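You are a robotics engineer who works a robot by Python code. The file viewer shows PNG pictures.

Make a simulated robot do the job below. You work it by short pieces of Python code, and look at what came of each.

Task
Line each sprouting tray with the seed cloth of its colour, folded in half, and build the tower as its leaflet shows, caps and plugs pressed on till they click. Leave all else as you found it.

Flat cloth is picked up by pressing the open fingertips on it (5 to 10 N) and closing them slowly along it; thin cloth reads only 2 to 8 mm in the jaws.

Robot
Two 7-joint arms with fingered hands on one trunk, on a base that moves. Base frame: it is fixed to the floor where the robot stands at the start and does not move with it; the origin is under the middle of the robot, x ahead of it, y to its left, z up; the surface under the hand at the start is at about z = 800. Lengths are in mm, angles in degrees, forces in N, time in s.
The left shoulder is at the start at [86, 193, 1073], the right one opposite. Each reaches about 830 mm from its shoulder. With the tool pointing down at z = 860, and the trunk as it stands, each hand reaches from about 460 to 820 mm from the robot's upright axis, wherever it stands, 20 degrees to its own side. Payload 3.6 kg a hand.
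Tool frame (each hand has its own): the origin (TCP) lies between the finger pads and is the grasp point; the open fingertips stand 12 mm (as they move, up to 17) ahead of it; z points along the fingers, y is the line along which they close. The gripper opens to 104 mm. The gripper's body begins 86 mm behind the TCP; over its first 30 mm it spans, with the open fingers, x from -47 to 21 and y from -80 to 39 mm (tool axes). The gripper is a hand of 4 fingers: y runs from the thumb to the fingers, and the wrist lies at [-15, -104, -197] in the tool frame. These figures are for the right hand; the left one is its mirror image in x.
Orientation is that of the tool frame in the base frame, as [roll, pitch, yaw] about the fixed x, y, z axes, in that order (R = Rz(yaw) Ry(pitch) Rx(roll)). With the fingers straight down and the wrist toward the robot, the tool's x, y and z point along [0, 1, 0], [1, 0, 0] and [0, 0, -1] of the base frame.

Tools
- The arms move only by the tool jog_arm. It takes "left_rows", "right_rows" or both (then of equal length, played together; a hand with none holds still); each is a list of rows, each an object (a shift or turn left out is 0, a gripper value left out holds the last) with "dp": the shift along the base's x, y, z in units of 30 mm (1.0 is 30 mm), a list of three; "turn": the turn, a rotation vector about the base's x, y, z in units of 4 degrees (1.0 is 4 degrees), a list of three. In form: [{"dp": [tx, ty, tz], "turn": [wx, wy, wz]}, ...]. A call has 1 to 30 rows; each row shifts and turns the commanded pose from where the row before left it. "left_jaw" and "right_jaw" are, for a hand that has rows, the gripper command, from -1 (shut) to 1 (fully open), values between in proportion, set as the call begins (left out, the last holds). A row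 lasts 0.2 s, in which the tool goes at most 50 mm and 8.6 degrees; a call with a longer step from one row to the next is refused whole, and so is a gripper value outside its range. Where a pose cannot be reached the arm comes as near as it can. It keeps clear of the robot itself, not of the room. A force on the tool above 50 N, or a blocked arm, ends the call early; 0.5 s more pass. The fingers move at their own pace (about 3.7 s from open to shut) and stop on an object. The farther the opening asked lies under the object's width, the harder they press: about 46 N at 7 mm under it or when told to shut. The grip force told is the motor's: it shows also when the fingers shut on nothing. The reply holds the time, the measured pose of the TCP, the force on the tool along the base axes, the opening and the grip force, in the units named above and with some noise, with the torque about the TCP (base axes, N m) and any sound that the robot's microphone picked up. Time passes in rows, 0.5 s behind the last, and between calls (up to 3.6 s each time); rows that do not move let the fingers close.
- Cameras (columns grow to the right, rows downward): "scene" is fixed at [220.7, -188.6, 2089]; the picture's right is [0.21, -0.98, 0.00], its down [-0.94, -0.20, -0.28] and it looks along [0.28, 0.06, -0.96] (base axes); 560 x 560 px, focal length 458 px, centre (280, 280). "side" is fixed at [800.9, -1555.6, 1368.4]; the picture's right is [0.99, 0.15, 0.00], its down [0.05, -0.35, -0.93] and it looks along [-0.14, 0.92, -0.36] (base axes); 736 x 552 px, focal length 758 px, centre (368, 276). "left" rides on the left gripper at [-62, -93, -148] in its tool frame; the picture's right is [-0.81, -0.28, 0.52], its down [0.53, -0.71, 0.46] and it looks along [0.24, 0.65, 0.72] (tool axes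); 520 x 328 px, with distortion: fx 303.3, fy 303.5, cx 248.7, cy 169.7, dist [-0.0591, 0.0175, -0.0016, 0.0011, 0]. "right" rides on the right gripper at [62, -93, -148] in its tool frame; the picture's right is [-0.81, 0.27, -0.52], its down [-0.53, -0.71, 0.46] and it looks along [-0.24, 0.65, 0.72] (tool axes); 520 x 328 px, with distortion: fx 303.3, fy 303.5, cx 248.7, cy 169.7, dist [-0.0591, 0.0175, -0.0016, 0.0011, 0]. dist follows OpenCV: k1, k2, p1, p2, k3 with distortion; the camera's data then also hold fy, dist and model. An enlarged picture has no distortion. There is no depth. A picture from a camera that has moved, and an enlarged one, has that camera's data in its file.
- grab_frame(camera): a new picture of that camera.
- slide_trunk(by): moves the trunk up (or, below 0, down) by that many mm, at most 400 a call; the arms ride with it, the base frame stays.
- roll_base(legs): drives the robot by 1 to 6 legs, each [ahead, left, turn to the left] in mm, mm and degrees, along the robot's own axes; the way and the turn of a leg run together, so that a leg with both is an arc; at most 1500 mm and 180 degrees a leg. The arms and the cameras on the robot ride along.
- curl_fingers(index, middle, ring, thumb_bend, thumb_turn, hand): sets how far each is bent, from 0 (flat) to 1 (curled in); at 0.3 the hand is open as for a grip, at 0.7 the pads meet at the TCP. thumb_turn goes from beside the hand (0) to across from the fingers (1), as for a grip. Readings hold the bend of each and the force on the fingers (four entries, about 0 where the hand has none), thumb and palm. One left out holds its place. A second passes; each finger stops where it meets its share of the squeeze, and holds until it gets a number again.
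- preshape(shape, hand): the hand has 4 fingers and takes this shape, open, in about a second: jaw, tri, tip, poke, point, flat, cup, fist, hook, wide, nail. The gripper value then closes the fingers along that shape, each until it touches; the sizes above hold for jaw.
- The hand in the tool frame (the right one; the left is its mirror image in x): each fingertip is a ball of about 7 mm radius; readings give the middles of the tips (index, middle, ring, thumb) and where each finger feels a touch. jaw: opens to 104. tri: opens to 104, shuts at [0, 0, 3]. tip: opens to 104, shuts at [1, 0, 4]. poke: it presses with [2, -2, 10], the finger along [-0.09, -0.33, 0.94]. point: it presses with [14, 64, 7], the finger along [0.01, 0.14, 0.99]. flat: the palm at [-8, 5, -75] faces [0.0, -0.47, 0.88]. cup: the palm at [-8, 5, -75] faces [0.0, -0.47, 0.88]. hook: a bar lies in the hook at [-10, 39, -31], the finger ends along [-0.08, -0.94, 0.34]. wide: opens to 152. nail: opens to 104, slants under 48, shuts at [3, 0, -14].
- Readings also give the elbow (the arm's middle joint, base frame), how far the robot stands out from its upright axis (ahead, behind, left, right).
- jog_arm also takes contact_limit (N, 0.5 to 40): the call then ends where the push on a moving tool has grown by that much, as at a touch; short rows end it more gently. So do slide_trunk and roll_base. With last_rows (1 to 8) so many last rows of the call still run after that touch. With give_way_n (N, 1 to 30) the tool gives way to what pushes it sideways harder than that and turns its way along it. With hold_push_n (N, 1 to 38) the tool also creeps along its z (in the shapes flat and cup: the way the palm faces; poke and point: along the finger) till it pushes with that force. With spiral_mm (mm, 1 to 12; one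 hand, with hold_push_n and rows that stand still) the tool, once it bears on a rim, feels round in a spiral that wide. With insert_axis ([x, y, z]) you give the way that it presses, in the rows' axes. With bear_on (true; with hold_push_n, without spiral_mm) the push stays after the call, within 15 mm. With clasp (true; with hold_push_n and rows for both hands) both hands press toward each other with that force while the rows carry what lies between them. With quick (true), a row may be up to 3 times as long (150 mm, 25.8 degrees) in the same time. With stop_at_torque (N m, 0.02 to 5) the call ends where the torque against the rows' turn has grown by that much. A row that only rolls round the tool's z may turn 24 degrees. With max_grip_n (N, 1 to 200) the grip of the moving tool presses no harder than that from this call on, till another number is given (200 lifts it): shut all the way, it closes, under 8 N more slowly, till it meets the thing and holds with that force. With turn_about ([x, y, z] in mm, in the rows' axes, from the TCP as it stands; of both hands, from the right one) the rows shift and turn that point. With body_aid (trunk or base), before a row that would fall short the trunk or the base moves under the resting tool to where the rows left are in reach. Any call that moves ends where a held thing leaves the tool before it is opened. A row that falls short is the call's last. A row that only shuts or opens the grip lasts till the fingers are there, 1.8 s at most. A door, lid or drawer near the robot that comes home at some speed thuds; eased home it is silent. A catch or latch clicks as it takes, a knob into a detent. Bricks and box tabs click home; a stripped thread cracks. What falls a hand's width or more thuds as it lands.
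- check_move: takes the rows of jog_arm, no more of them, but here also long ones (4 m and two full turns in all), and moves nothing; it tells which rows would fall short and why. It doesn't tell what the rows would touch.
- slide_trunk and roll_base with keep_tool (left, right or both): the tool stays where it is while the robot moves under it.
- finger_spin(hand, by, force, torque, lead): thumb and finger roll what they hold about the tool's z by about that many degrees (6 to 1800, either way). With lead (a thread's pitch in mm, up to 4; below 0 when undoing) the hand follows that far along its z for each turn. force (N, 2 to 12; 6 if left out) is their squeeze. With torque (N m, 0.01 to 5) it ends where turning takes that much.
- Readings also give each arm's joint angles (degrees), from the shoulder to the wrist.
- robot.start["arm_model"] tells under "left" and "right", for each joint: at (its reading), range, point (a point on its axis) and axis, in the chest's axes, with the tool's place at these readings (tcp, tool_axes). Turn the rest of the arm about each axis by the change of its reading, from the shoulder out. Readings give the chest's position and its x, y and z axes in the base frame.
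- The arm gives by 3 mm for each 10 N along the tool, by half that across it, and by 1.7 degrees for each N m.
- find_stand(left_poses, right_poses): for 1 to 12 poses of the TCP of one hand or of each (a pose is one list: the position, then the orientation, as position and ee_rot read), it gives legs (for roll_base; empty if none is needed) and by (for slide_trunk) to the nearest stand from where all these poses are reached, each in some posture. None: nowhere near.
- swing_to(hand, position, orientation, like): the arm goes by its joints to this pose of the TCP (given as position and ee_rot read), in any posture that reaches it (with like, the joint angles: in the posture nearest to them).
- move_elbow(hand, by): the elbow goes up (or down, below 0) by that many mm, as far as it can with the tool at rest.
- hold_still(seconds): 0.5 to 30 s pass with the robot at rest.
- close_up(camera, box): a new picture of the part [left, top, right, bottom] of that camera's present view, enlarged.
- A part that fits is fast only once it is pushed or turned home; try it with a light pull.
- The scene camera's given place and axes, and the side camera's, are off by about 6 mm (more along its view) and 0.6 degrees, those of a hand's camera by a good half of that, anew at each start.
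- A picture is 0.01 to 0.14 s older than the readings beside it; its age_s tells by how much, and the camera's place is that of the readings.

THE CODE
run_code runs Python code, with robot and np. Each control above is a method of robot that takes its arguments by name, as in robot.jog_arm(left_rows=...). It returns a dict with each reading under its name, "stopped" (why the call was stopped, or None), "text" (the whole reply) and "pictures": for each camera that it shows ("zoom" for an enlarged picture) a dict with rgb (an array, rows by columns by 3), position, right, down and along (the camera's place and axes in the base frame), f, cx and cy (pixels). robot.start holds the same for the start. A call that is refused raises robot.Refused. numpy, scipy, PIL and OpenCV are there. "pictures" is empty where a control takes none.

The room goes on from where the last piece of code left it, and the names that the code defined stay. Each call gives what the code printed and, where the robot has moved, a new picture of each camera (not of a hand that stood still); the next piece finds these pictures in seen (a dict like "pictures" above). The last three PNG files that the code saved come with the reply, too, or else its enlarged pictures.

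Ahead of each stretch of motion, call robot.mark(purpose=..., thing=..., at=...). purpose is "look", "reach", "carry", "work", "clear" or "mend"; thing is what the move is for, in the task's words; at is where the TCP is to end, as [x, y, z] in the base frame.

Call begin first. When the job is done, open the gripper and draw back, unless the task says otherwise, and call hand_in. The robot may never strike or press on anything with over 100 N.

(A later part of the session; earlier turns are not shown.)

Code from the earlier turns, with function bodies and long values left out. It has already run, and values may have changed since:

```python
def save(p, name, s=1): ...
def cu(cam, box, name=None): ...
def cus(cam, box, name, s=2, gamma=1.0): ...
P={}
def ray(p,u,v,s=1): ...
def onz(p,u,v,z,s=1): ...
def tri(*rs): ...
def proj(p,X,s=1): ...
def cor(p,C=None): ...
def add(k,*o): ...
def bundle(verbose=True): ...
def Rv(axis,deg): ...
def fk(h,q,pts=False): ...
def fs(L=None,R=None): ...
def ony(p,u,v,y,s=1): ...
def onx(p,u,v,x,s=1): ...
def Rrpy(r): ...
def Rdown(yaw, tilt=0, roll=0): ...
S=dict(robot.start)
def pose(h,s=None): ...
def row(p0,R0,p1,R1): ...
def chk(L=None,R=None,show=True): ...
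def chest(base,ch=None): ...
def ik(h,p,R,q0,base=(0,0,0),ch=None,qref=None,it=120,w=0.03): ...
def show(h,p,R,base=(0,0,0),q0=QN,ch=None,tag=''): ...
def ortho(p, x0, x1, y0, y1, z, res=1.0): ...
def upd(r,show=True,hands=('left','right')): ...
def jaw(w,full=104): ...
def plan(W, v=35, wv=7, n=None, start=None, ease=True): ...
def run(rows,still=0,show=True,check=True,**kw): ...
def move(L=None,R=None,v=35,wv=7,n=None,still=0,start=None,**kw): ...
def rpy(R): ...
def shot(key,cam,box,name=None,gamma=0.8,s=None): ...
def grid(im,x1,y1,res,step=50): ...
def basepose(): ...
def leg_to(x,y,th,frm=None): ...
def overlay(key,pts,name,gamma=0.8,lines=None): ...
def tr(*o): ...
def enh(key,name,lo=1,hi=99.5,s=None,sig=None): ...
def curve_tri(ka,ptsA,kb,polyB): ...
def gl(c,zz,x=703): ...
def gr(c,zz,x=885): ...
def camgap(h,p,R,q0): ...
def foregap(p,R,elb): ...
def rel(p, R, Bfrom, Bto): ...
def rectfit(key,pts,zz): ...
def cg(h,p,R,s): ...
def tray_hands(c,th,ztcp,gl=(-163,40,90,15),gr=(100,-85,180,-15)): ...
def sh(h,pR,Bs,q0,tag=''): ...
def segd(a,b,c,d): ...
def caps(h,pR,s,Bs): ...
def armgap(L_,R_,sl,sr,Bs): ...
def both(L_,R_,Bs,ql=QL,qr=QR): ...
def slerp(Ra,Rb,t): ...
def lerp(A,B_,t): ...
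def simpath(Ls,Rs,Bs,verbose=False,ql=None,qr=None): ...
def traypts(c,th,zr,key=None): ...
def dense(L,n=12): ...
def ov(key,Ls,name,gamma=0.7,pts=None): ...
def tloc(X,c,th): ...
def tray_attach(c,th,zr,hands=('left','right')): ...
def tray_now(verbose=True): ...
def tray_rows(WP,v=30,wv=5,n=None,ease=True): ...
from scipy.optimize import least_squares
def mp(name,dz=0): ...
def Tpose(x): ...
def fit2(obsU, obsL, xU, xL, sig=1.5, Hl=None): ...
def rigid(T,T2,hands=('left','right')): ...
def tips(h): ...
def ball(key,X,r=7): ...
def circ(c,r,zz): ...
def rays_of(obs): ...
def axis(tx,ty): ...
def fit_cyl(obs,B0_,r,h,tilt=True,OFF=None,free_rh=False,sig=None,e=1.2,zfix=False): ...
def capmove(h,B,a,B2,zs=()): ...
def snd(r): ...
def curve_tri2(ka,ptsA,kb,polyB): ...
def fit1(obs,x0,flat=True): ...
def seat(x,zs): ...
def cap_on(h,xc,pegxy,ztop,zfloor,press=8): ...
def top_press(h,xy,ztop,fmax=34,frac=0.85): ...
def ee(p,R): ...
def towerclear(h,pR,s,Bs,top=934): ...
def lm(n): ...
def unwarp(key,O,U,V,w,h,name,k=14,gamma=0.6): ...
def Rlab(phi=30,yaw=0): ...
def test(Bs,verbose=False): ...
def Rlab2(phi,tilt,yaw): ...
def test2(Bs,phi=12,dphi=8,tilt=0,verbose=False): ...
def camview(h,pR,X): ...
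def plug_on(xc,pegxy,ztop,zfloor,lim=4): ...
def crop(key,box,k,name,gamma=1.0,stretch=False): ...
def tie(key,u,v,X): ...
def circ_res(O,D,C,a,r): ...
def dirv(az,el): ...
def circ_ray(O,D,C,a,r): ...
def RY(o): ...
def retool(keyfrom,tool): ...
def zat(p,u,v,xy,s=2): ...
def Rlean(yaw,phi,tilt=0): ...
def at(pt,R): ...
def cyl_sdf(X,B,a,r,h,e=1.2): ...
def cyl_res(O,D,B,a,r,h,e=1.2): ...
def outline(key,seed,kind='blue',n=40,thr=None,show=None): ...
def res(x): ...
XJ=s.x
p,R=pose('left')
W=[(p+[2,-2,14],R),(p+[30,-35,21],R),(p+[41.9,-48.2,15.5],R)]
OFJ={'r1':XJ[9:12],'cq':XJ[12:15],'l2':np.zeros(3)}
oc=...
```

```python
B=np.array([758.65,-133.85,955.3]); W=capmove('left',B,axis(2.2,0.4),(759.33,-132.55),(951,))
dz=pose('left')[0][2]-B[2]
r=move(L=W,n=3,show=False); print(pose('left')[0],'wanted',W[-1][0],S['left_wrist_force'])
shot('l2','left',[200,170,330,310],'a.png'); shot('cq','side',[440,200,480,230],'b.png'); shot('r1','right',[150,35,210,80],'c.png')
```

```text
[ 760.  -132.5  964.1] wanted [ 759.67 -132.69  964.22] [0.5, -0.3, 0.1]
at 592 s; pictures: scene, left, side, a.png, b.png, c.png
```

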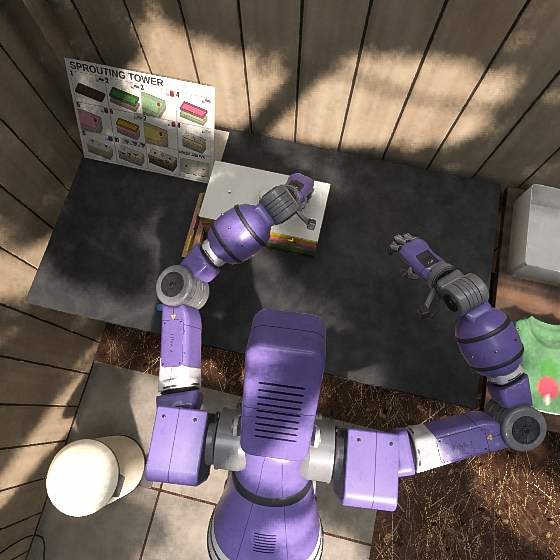

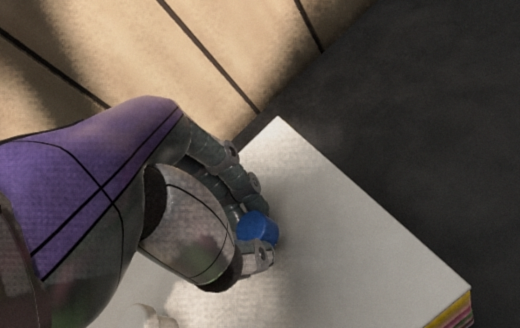

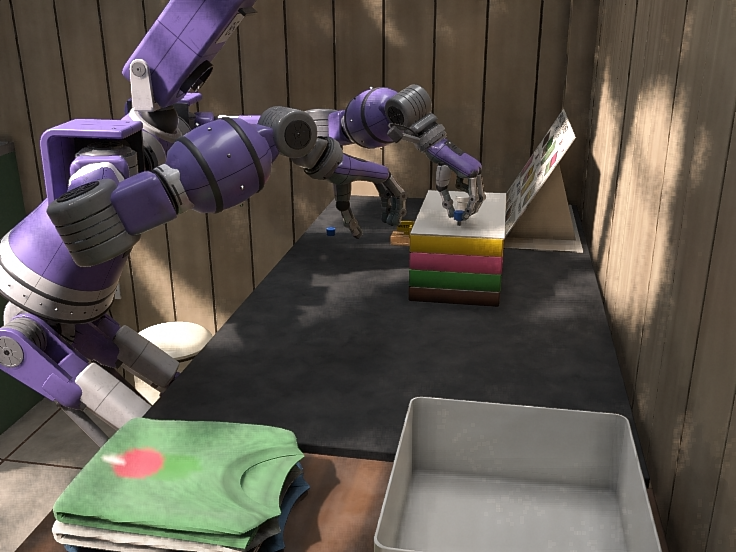

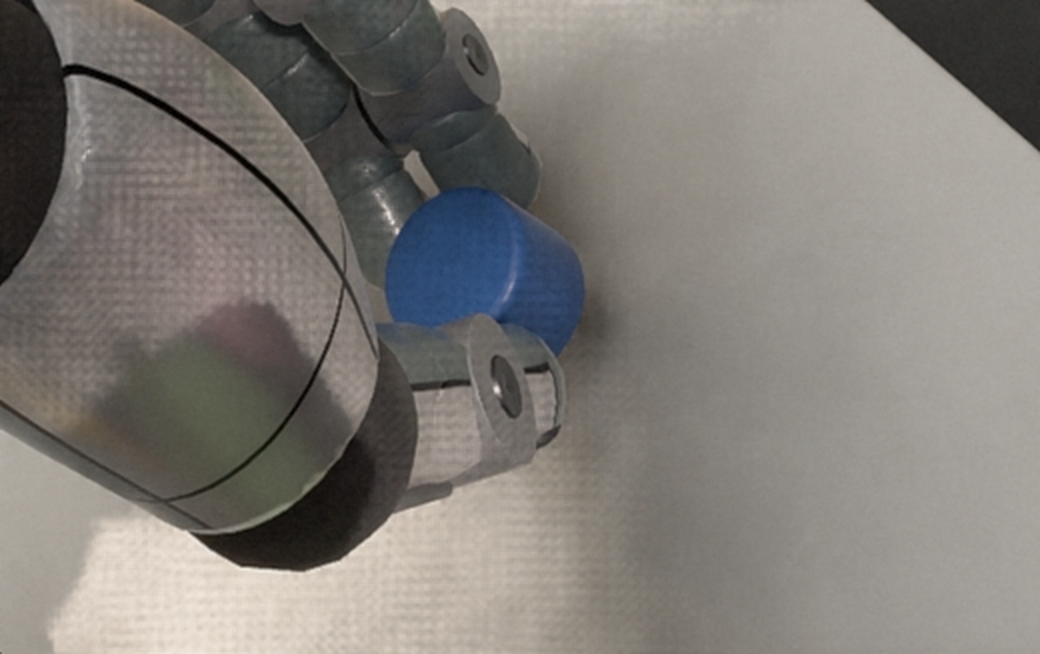

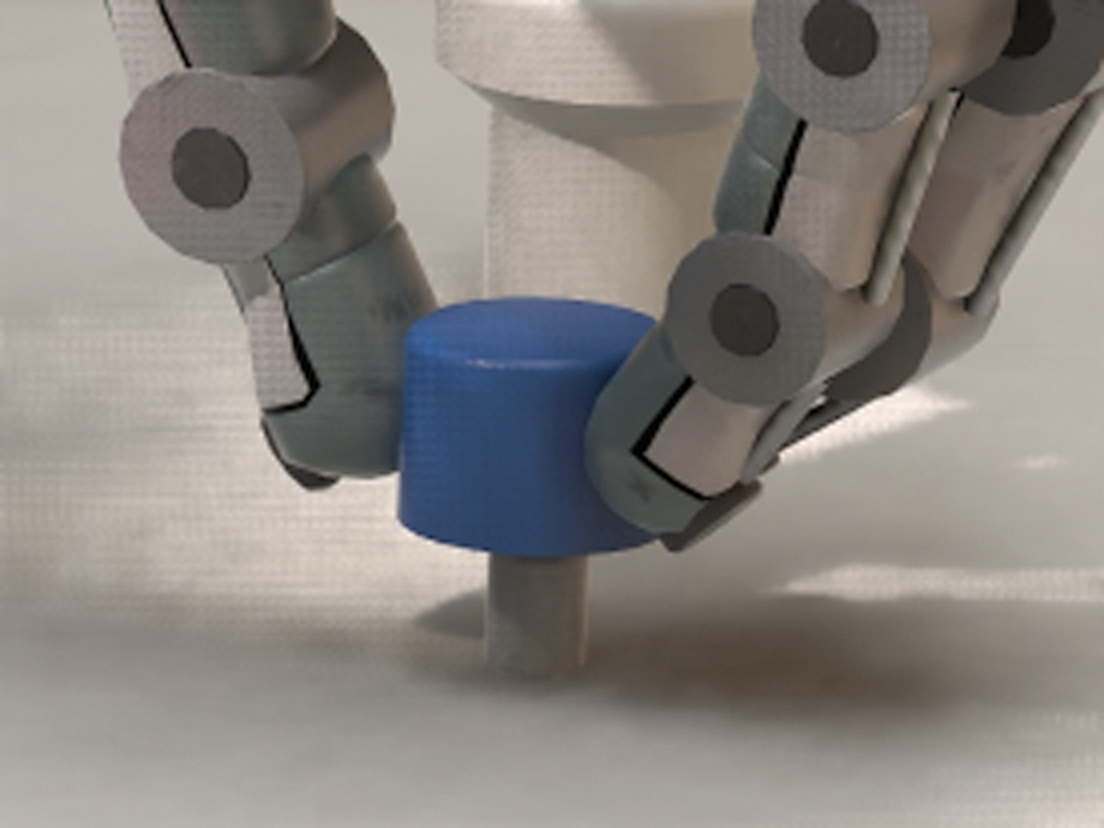

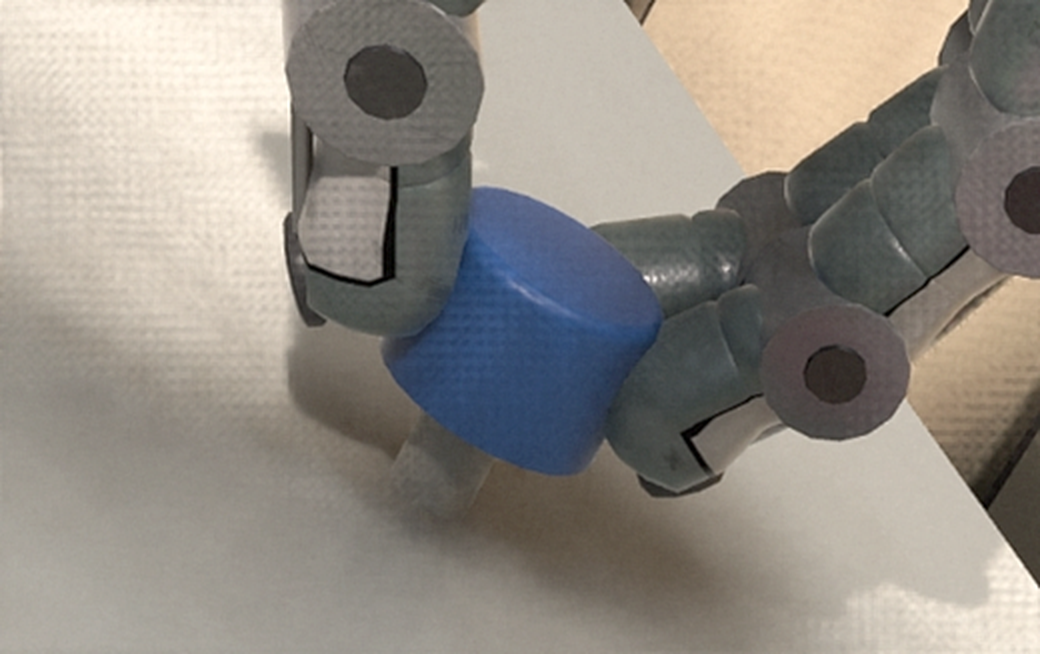

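```python
oc={'cq':[(406,335),(425,316),(470,301),(525,297),(580,301),(625,309),(655,320),(400,470),(398,514),(420,532),(470,549),(530,556),(590,554),(650,542)],
    'r1':[(478,187),(510,191),(550,208),(590,233),(635,273),(661,315),(657,340),(603,443),(583,469),(563,475),(520,468),(470,444),(425,412),(395,378),(383,350)],
    'l2':[(385,280),(394,240),(420,206),(450,190),(480,187),(506,199),(546,227),(576,256),(585,292),(577,328)]}
xc=fit_cyl(oc,np.array([759.3,-132.5,951]),10.95,16,OFF=OFJ,sig=0.4,free_rh=True)
xc2=fit_cyl({k:oc[k] for k in ('cq','r1')},np.array([759.3,-132.5,951]),10.95,16,OFF=OFJ,free_rh=True)
```

```text
B [ 758.84 -133.66  951.26] tilt [0.1 0.8] r,h 10.98 15.76 rms 0.10 {'cq': [-0.1, -0.0, 0.0], 'r1': [-0.0, 0.0, 0.0], 'l2': [0.2, 0.1, -0.1]}
B [ 758.9  -133.59  951.3 ] tilt [0.2 0.5] r,h 10.98 15.64 rms 0.08
at 592 s; pictures: none, as the robot has not moved
```

```python
dz=pose('left')[0][2]-951.3
rows=[{'dp':[0.45/30,1.05/30,-0.6/30]},{'dp':[0,0,-0.6/30]}]+[{'dp':[0,0,-1.3/30]}]*12
r=upd(robot.jog_arm(left_rows=rows,contact_limit=8),hands=['left']); snd(r)
print('plug bottom',pose('left')[0][2]-dz,'peg top 948.9, lid 938.8')
shot('l2','left',[200,170,330,310],'a.png'); shot('cq','side',[440,200,480,230],'b.png'); shot('r1','right',[150,35,210,80],'c.png')
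```

```text
left [ 760.3 -130.8  957.7] [177.6  -1.1  76.3] F [1.1 0.  2.3] T [0.0, 0.12, -0.03] w 13.0 g 24.1 ff [11.6, 13.9, 0.0, 0.1, 21.3, 0.0] q [122, 16, -71, 70, 59, -74, 33] elb [443.0, 90.0, 1073.0]
t 594.5 base [73.0, -192.7, 5.4] chest [142.2, -188.9, 1086.6] stopped stopped in row 12 (left hand): the force on the tool changed by as much as was asked; the commanded pose now lies on the row's line, as far along as the tool got
  >> left_touch [[-8.2, 10.2, 3.3], [5.0, 8.1, 4.4], None, [-0.4, -9.0, 2.1]]
  >> left joints allow a turn about the tool's z of [60.0, -70.0]
  >> stops so far 2
  >> stopped in row 12 (left hand) the force on the tool changed by as much as was asked; the commanded pose now lies on the row's line, as far along as the tool got
[]
plug bottom 944.9 peg top 948.9, lid 938.8
at 594 s; pictures: scene, left, side, a.png, b.png, c.png
```

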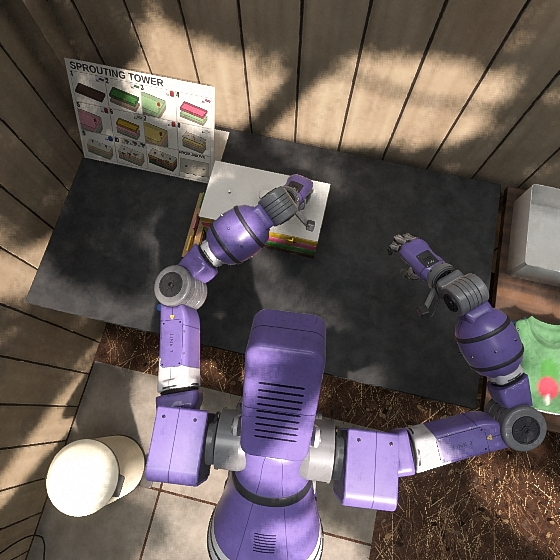

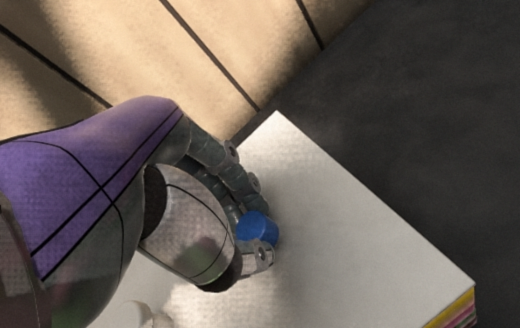

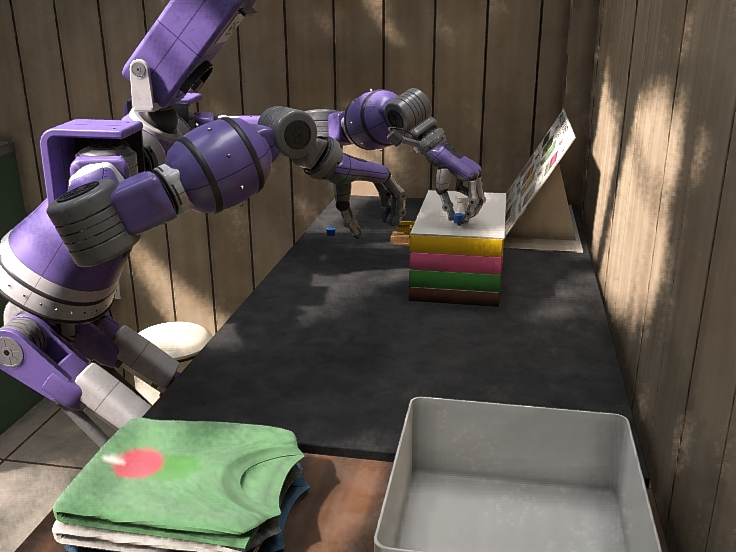

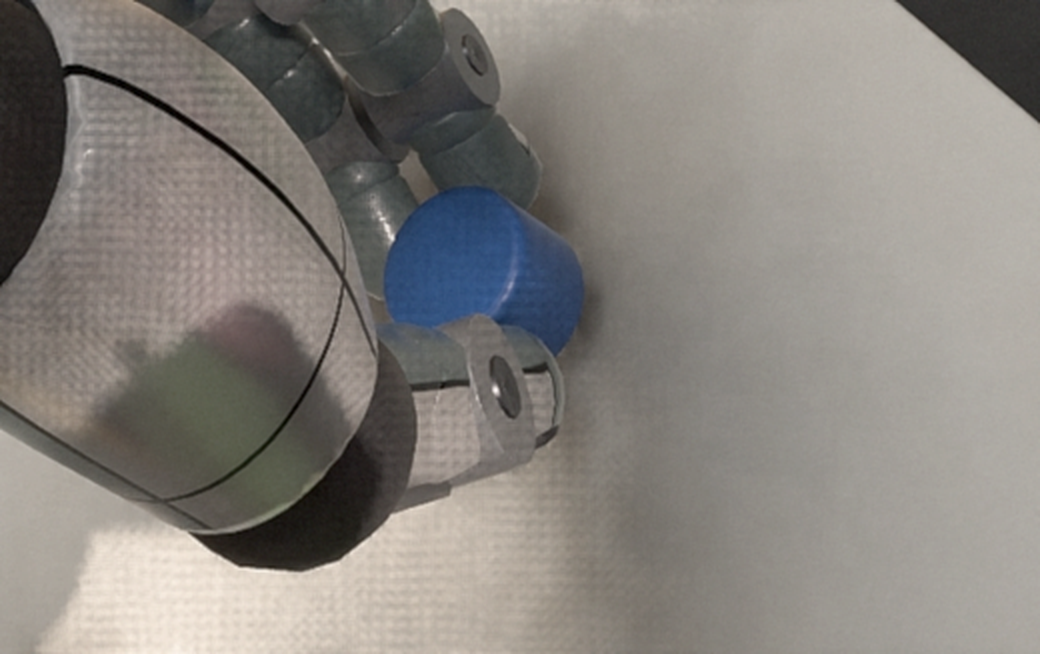

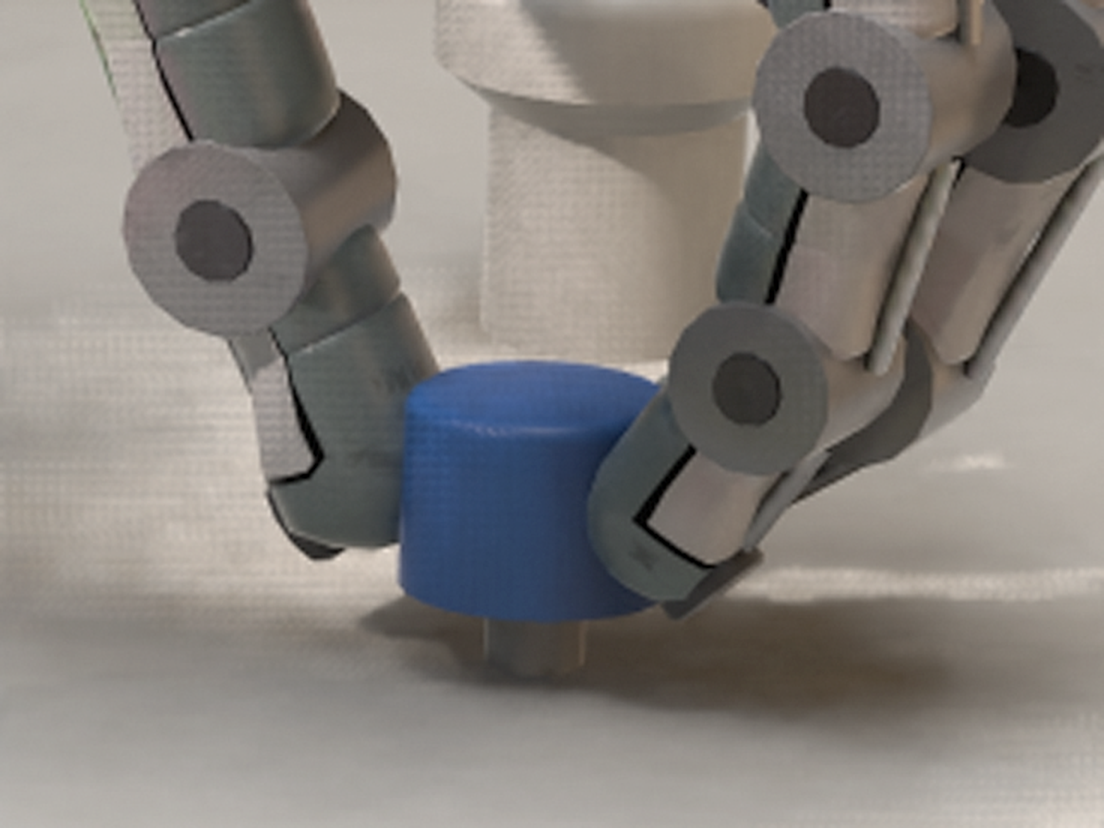

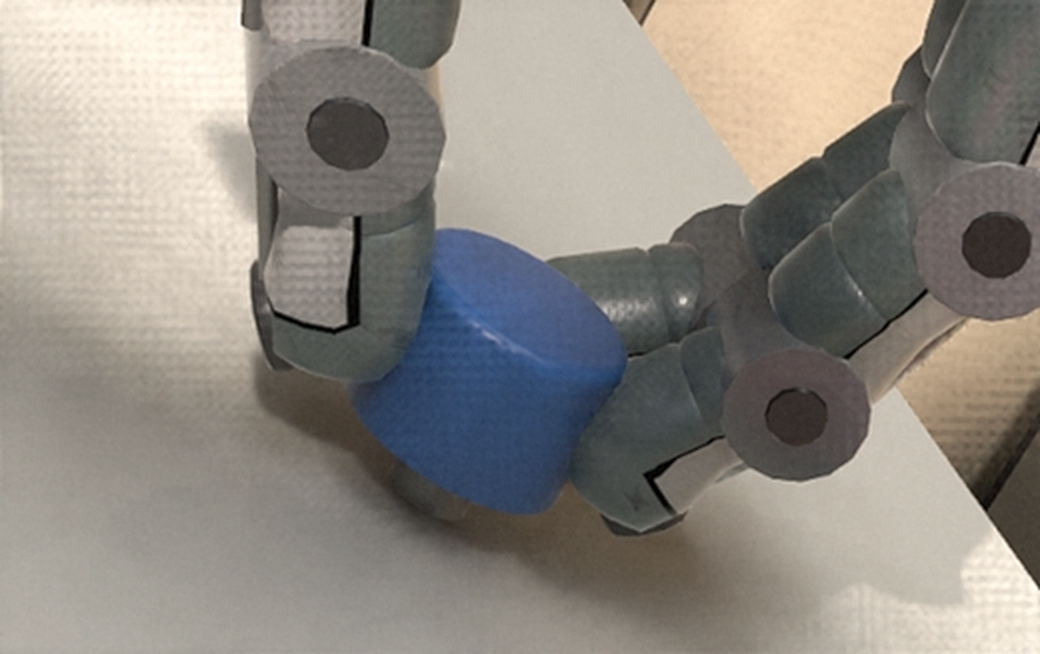

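```python
robot.mark(purpose='work',thing='blue plug: press till it clicks',at=[760.3,-130.8,951])
def grip_press(fmax=30,grip=36,step=3.0,nmax=6):
    for i in range(nmax):
        kw={'max_grip_n':grip,'left_jaw':-1} if i==0 else {}
        r=upd(robot.jog_arm(left_rows=[{'dp':[0,0,-step/90]}]*3,**kw),show=False)
        print(pose('left')[0],S['left_wrist_force'],S['left_finger forces'],S['left_width'],r.get('left_touch'),r['stopped']); snd(r)
        if 'heard' in r['text'] or r['stopped'] or S['left_wrist_force'][2]>fmax: break
    return r
r=grip_press(fmax=16,nmax=3)
shot('l2','left',[200,170,330,310],'a.png'); shot('cq','side',[440,200,480,230],'b.png'); shot('r1','right',[150,35,210,80],'c.png')
```

```text
[ 759.9 -130.9  956.9] [0.8, 0.5, 6.1] [21.8, 22.8, 0.0, 0.0, 33.2, 0.0] 12.2 [[-6.1, 10.7, 3.2], [6.1, 8.1, 6.2], None, [-1.4, -8.9, 2.2]] None
[]
[ 759.8 -131.   956.5] [1.0, -0.5, 8.3] [21.2, 15.6, 0.0, 0.1, 32.7, 0.0] 12.0 [[-7.2, 11.3, 3.0], [5.9, 6.9, 4.4], None, [-1.9, -9.1, 1.8]] None
[]
[ 760.9 -129.4  953.4] [2.9, 2.8, 8.7] [22.8, 16.2, 0.1, 0.1, 30.0, 0.0] 9.1 [[-9.0, 11.4, 3.4], [4.5, 2.5, 3.0], None, [2.8, -6.5, 0.9]] None
[]
at 597 s; pictures: scene, left, side, a.png, b.png, c.png
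```

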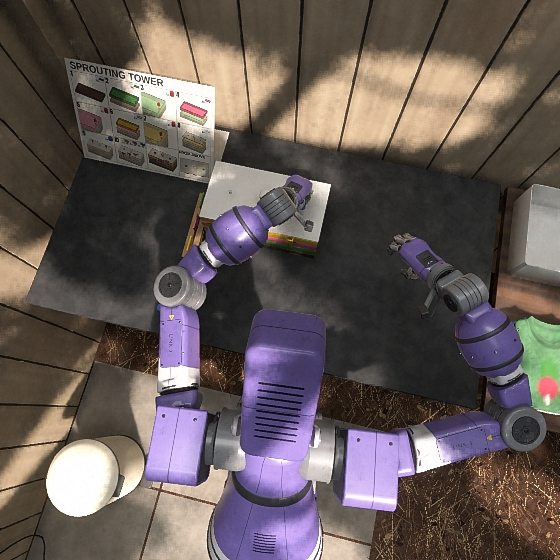

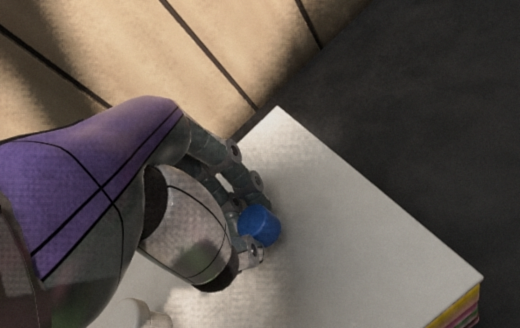

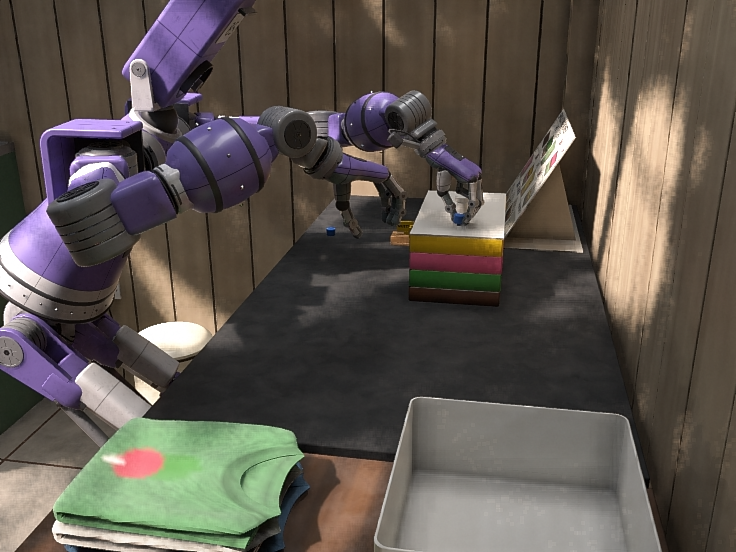

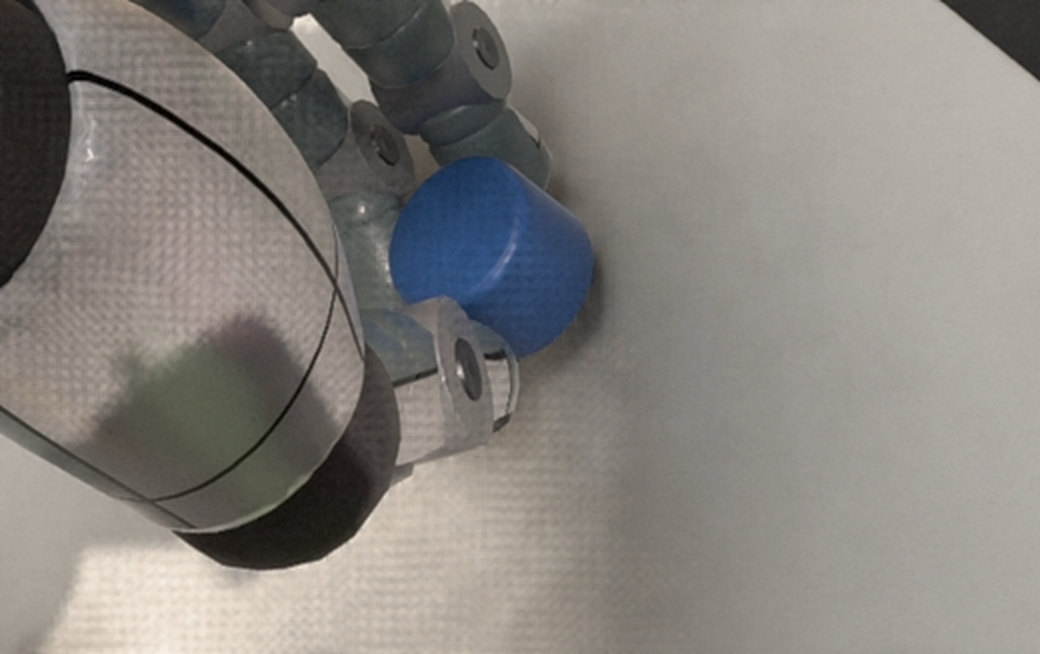

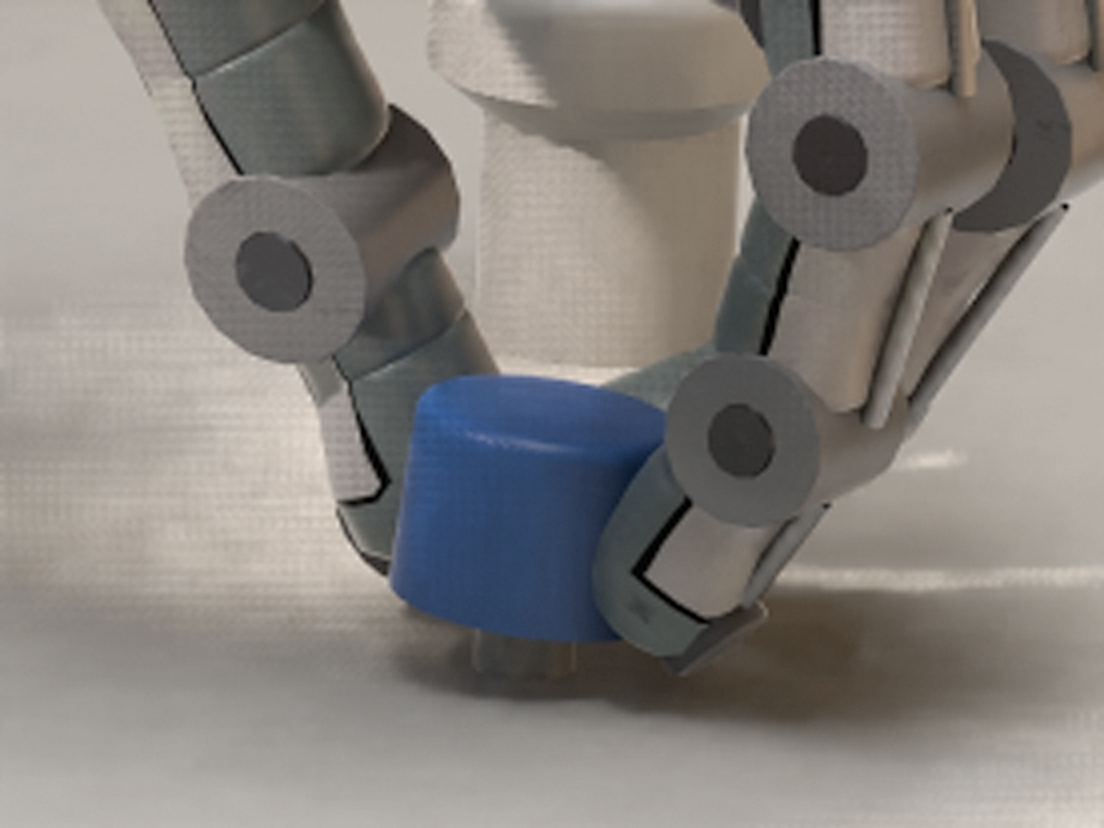

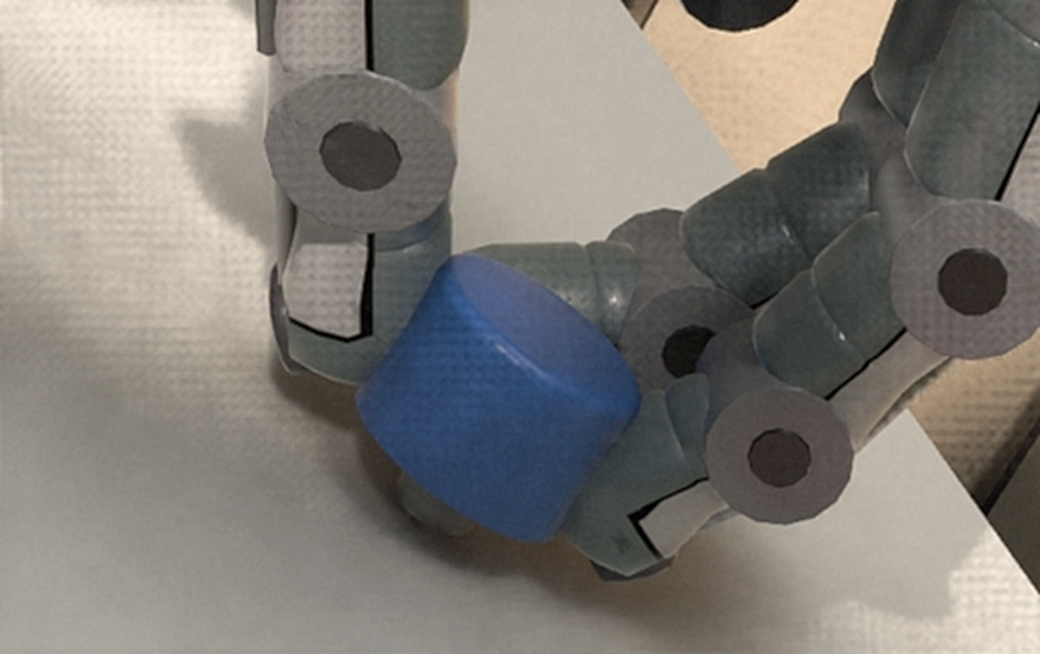

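```python
r=upd(robot.jog_arm(left_rows=[{'dp':[0,0,1.2/30]}]*3+[{'dp':[0,0,0]}]*2,max_grip_n=16,left_jaw=-1),hands=['left']); snd(r); print(S['left_fingertips'])
shot('l2','left',[200,170,330,310],'a.png'); shot('cq','side',[440,200,480,230],'b.png'); shot('r1','right',[150,35,210,80],'c.png')
```

```text
left [ 762.9 -130.   952.2] [177.6  -0.9  76. ] F [8.1 1.3 1.8] T [0.03, 0.08, 0.05] w 1.6 g 15.4 ff [7.4, 0.0, 0.0, 0.0, 0.0, 0.0] q [121, 16, -71, 69, 59, -73, 32] elb [443.0, 90.0, 1070.0]
t 598.4 base [73.0, -192.7, 5.4] chest [143.0, -188.8, 1086.6] stopped None
  >> left_mean force [8.74, 1.16, 1.91]
  >> left_touch [[-8.6, 0.9, 2.9], None, None, None]
  >> right_mean force [0.22, -0.79, -0.42]
  >> left joints allow a turn about the tool's z of [60.0, -70.0]
  >> stops so far 2
[]
[[-8.4, 5.5, 2.4], [9.0, 4.5, 2.7], [24.2, -4.6, -66.1], [-1.3, 3.9, -1.7]]
at 598 s; pictures: scene, left, side, a.png, b.png, c.png
```

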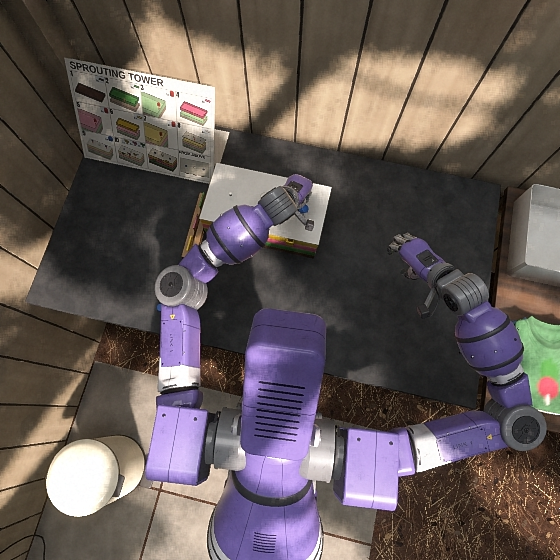

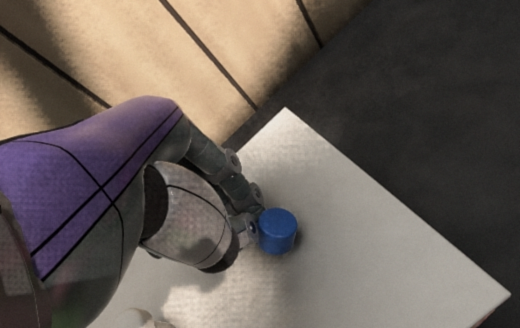

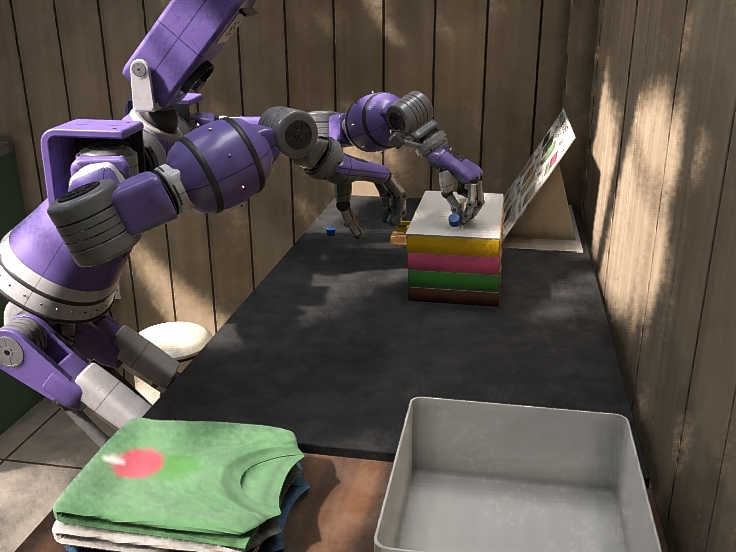

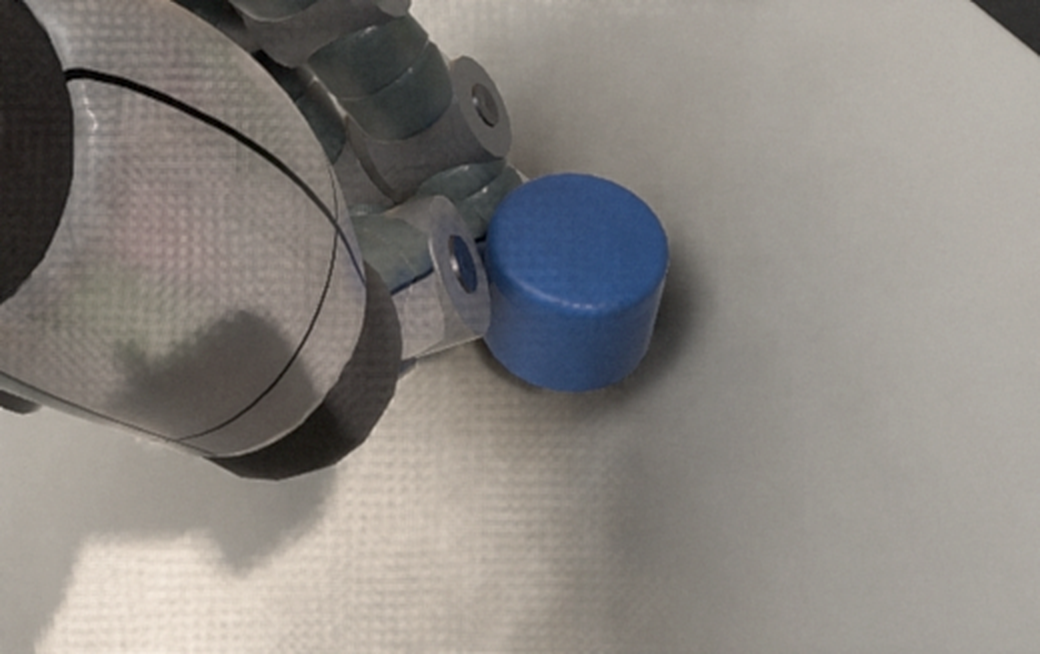

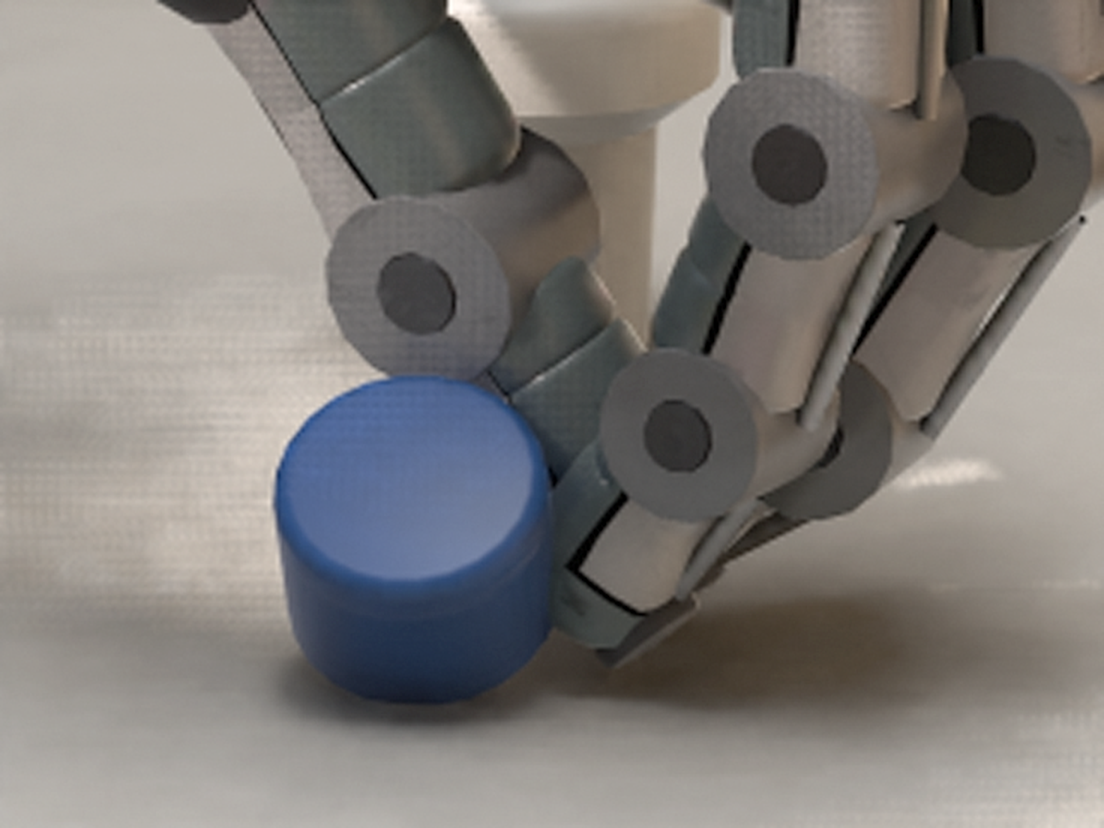

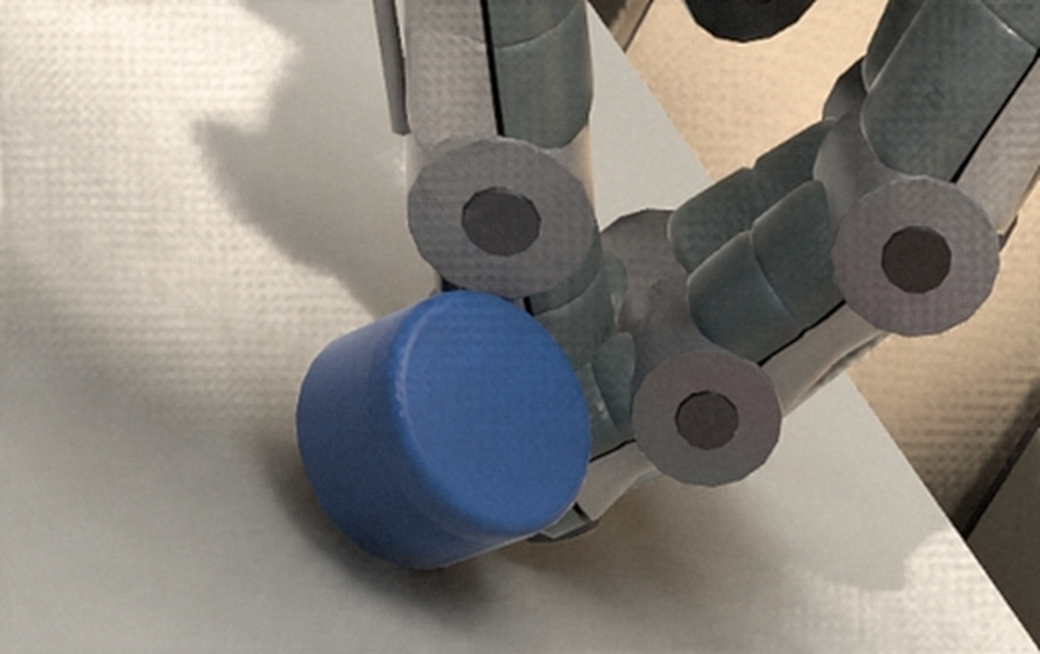

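```python
oc={'cq':[(275,495),(290,445),(335,400),(385,379),(440,375),(490,390),(530,425),(551,480),(283,580),(293,645),(330,682),(380,699),(440,702),(500,680),(545,640)],
    'r1':[(455,292),(410,306),(360,328),(320,352),(300,390),(297,430),(312,480),(350,535),(400,566),(440,567),(490,548),(540,528),(578,480),(590,420),(575,360),(540,320),(500,298)],
    'l2':[(487,235),(503,202),(535,180),(575,173),(620,185),(655,218),(668,260),(660,305),(645,352),(620,380),(580,390),(535,384),(500,360),(485,335)]}
O,D,C=rays_of(oc); O=O+np.array([OFJ[k] for k in C])
s=least_squares(lambda x:cyl_res(O,D,x[:3],axis(x[3],x[4]),11,15.8),[752,-135,946,0,-38],loss='soft_l1',f_scale=0.3); print(s.x,s.fun.std())
XT=s.x; a=axis(*XT[3:5]); print('axis',a,'tilt',np.degrees(np.arccos(a[2])),'low rim z',XT[2]-11*np.hypot(a[0],a[1]))
shot('hq3','side',[395,180,525,315],'a.png'); shot('ts2','scene',[175,150,345,275],'b.png'); shot('rr','right',[20,0,260,190],'c.png')
```

```text
[ 750.01 -137.03  945.36   -2.54  -37.78] 0.26180750782840895
axis [-0.03 -0.61  0.79] tilt 37.826963688570586 low rim z 938.6118503365057
at 598 s; pictures: a.png, b.png, c.png
```

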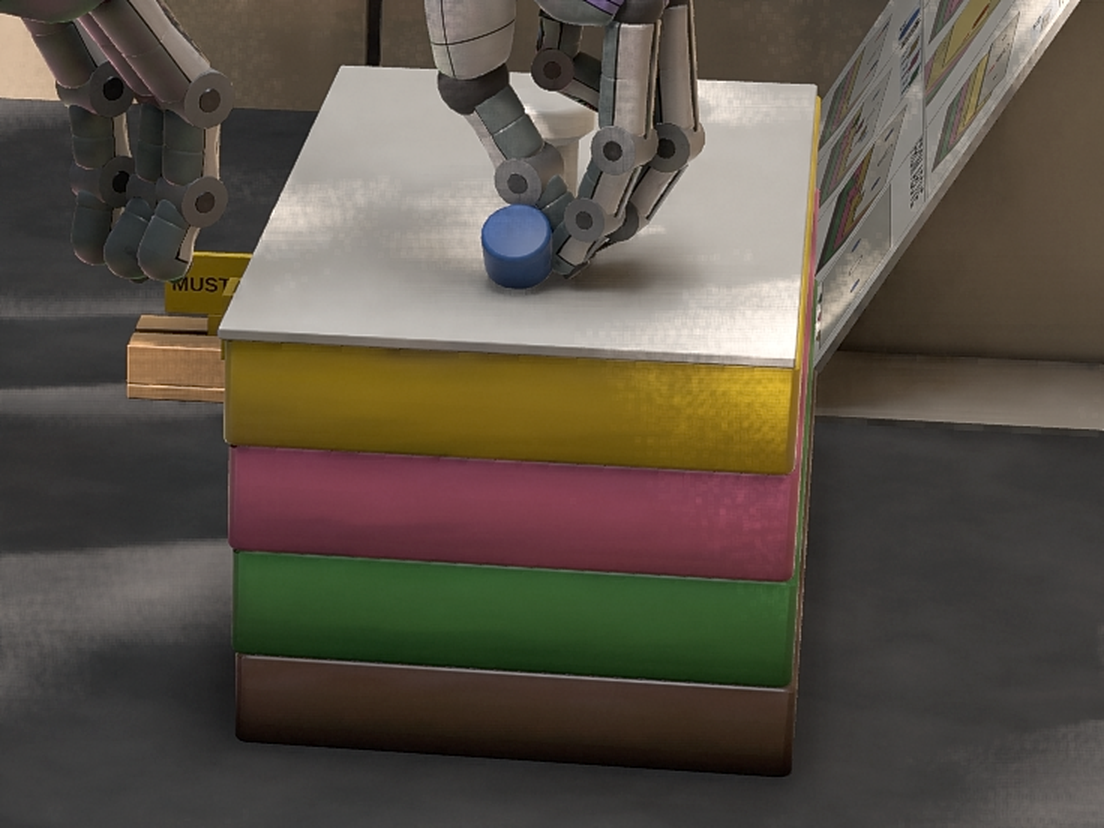

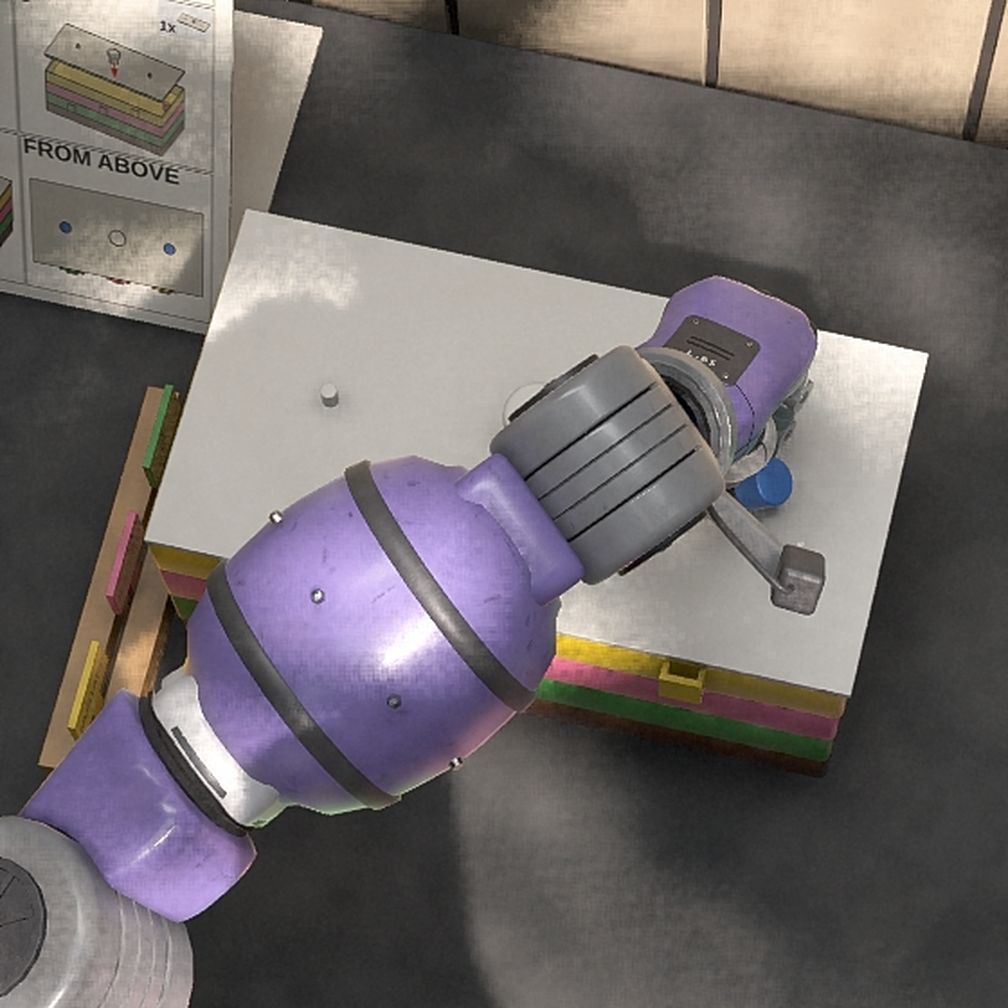

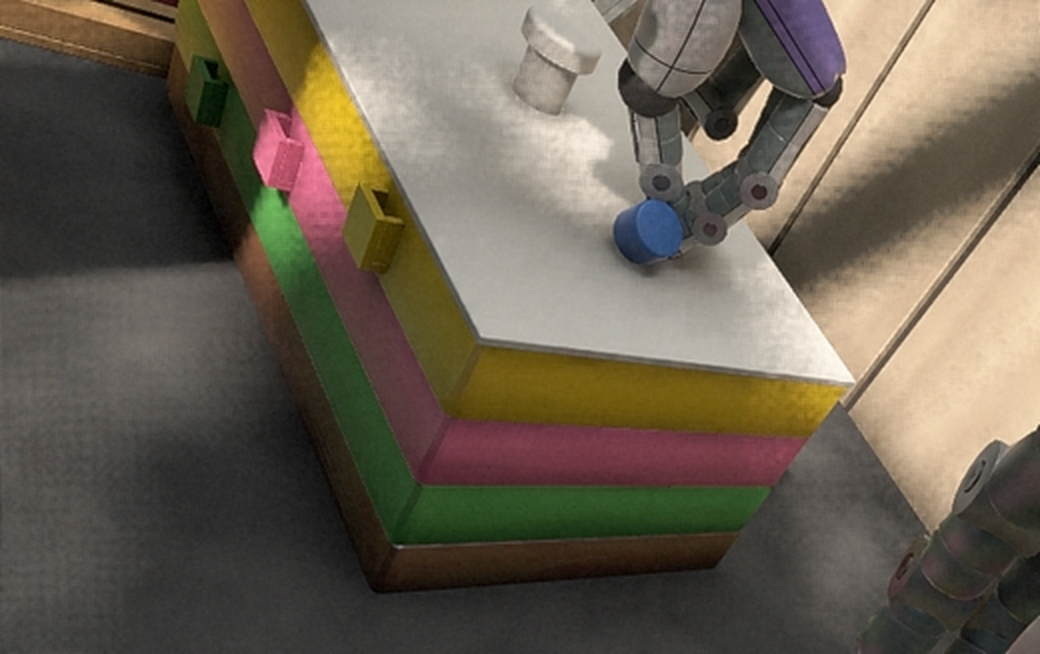

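```python
c0,th0=rectfit('ts',[(394,279),(918,384),(862,648),(317,535)],938.8)
c1,th1=rectfit('ts2',[(246,209),(928,353),(851,696),(144,541)],938.8)
d=Rv([0,0,1],th1-th0)[:2,:2]@(np.array([759.33,-132.55])-c0)+c1; print('right peg now',d,'shift',c1-c0,th1-th0)
print('left peg',onz(cor(P['ts']),456.8,416.7,948.9,1.8),onz(cor(P['ts2']),329,391,948.9,1.8))
print([t.round(1) for t in tips('left')])
```

```text
ts c [761.3 -33.8] len [327.5 174.5 328.5 175. ] ang [-1.04 -0.89 -0.96 -1.22] mean -1.01
[[851.7, 128.3], [845.7, -199.2], [671.2, -196.5], [676.7, 132.0]]
ts2 c [754.  -36.8] len [329.6 174.9 329.7 175.1] ang [-1.67 -1.56 -1.63 -1.57] mean -1.63
[[846.2, 125.6], [836.6, -204.0], [661.8, -199.2], [671.2, 130.3]]
right peg now [ 750.89 -135.5 ] shift [-7.37 -2.98] -0.6196053679710694
left peg [763.68  66.63 948.9 ] [756.81  62.82 948.9 ]
[array([ 766.3, -139.5,  949.9]), array([ 769.6, -122.3,  949.8]), array([ 761.4, -105.7, 1018.4]), array([ 766.3, -132.2,  954. ])]
at 598 s; pictures: none, as the robot has not moved
```

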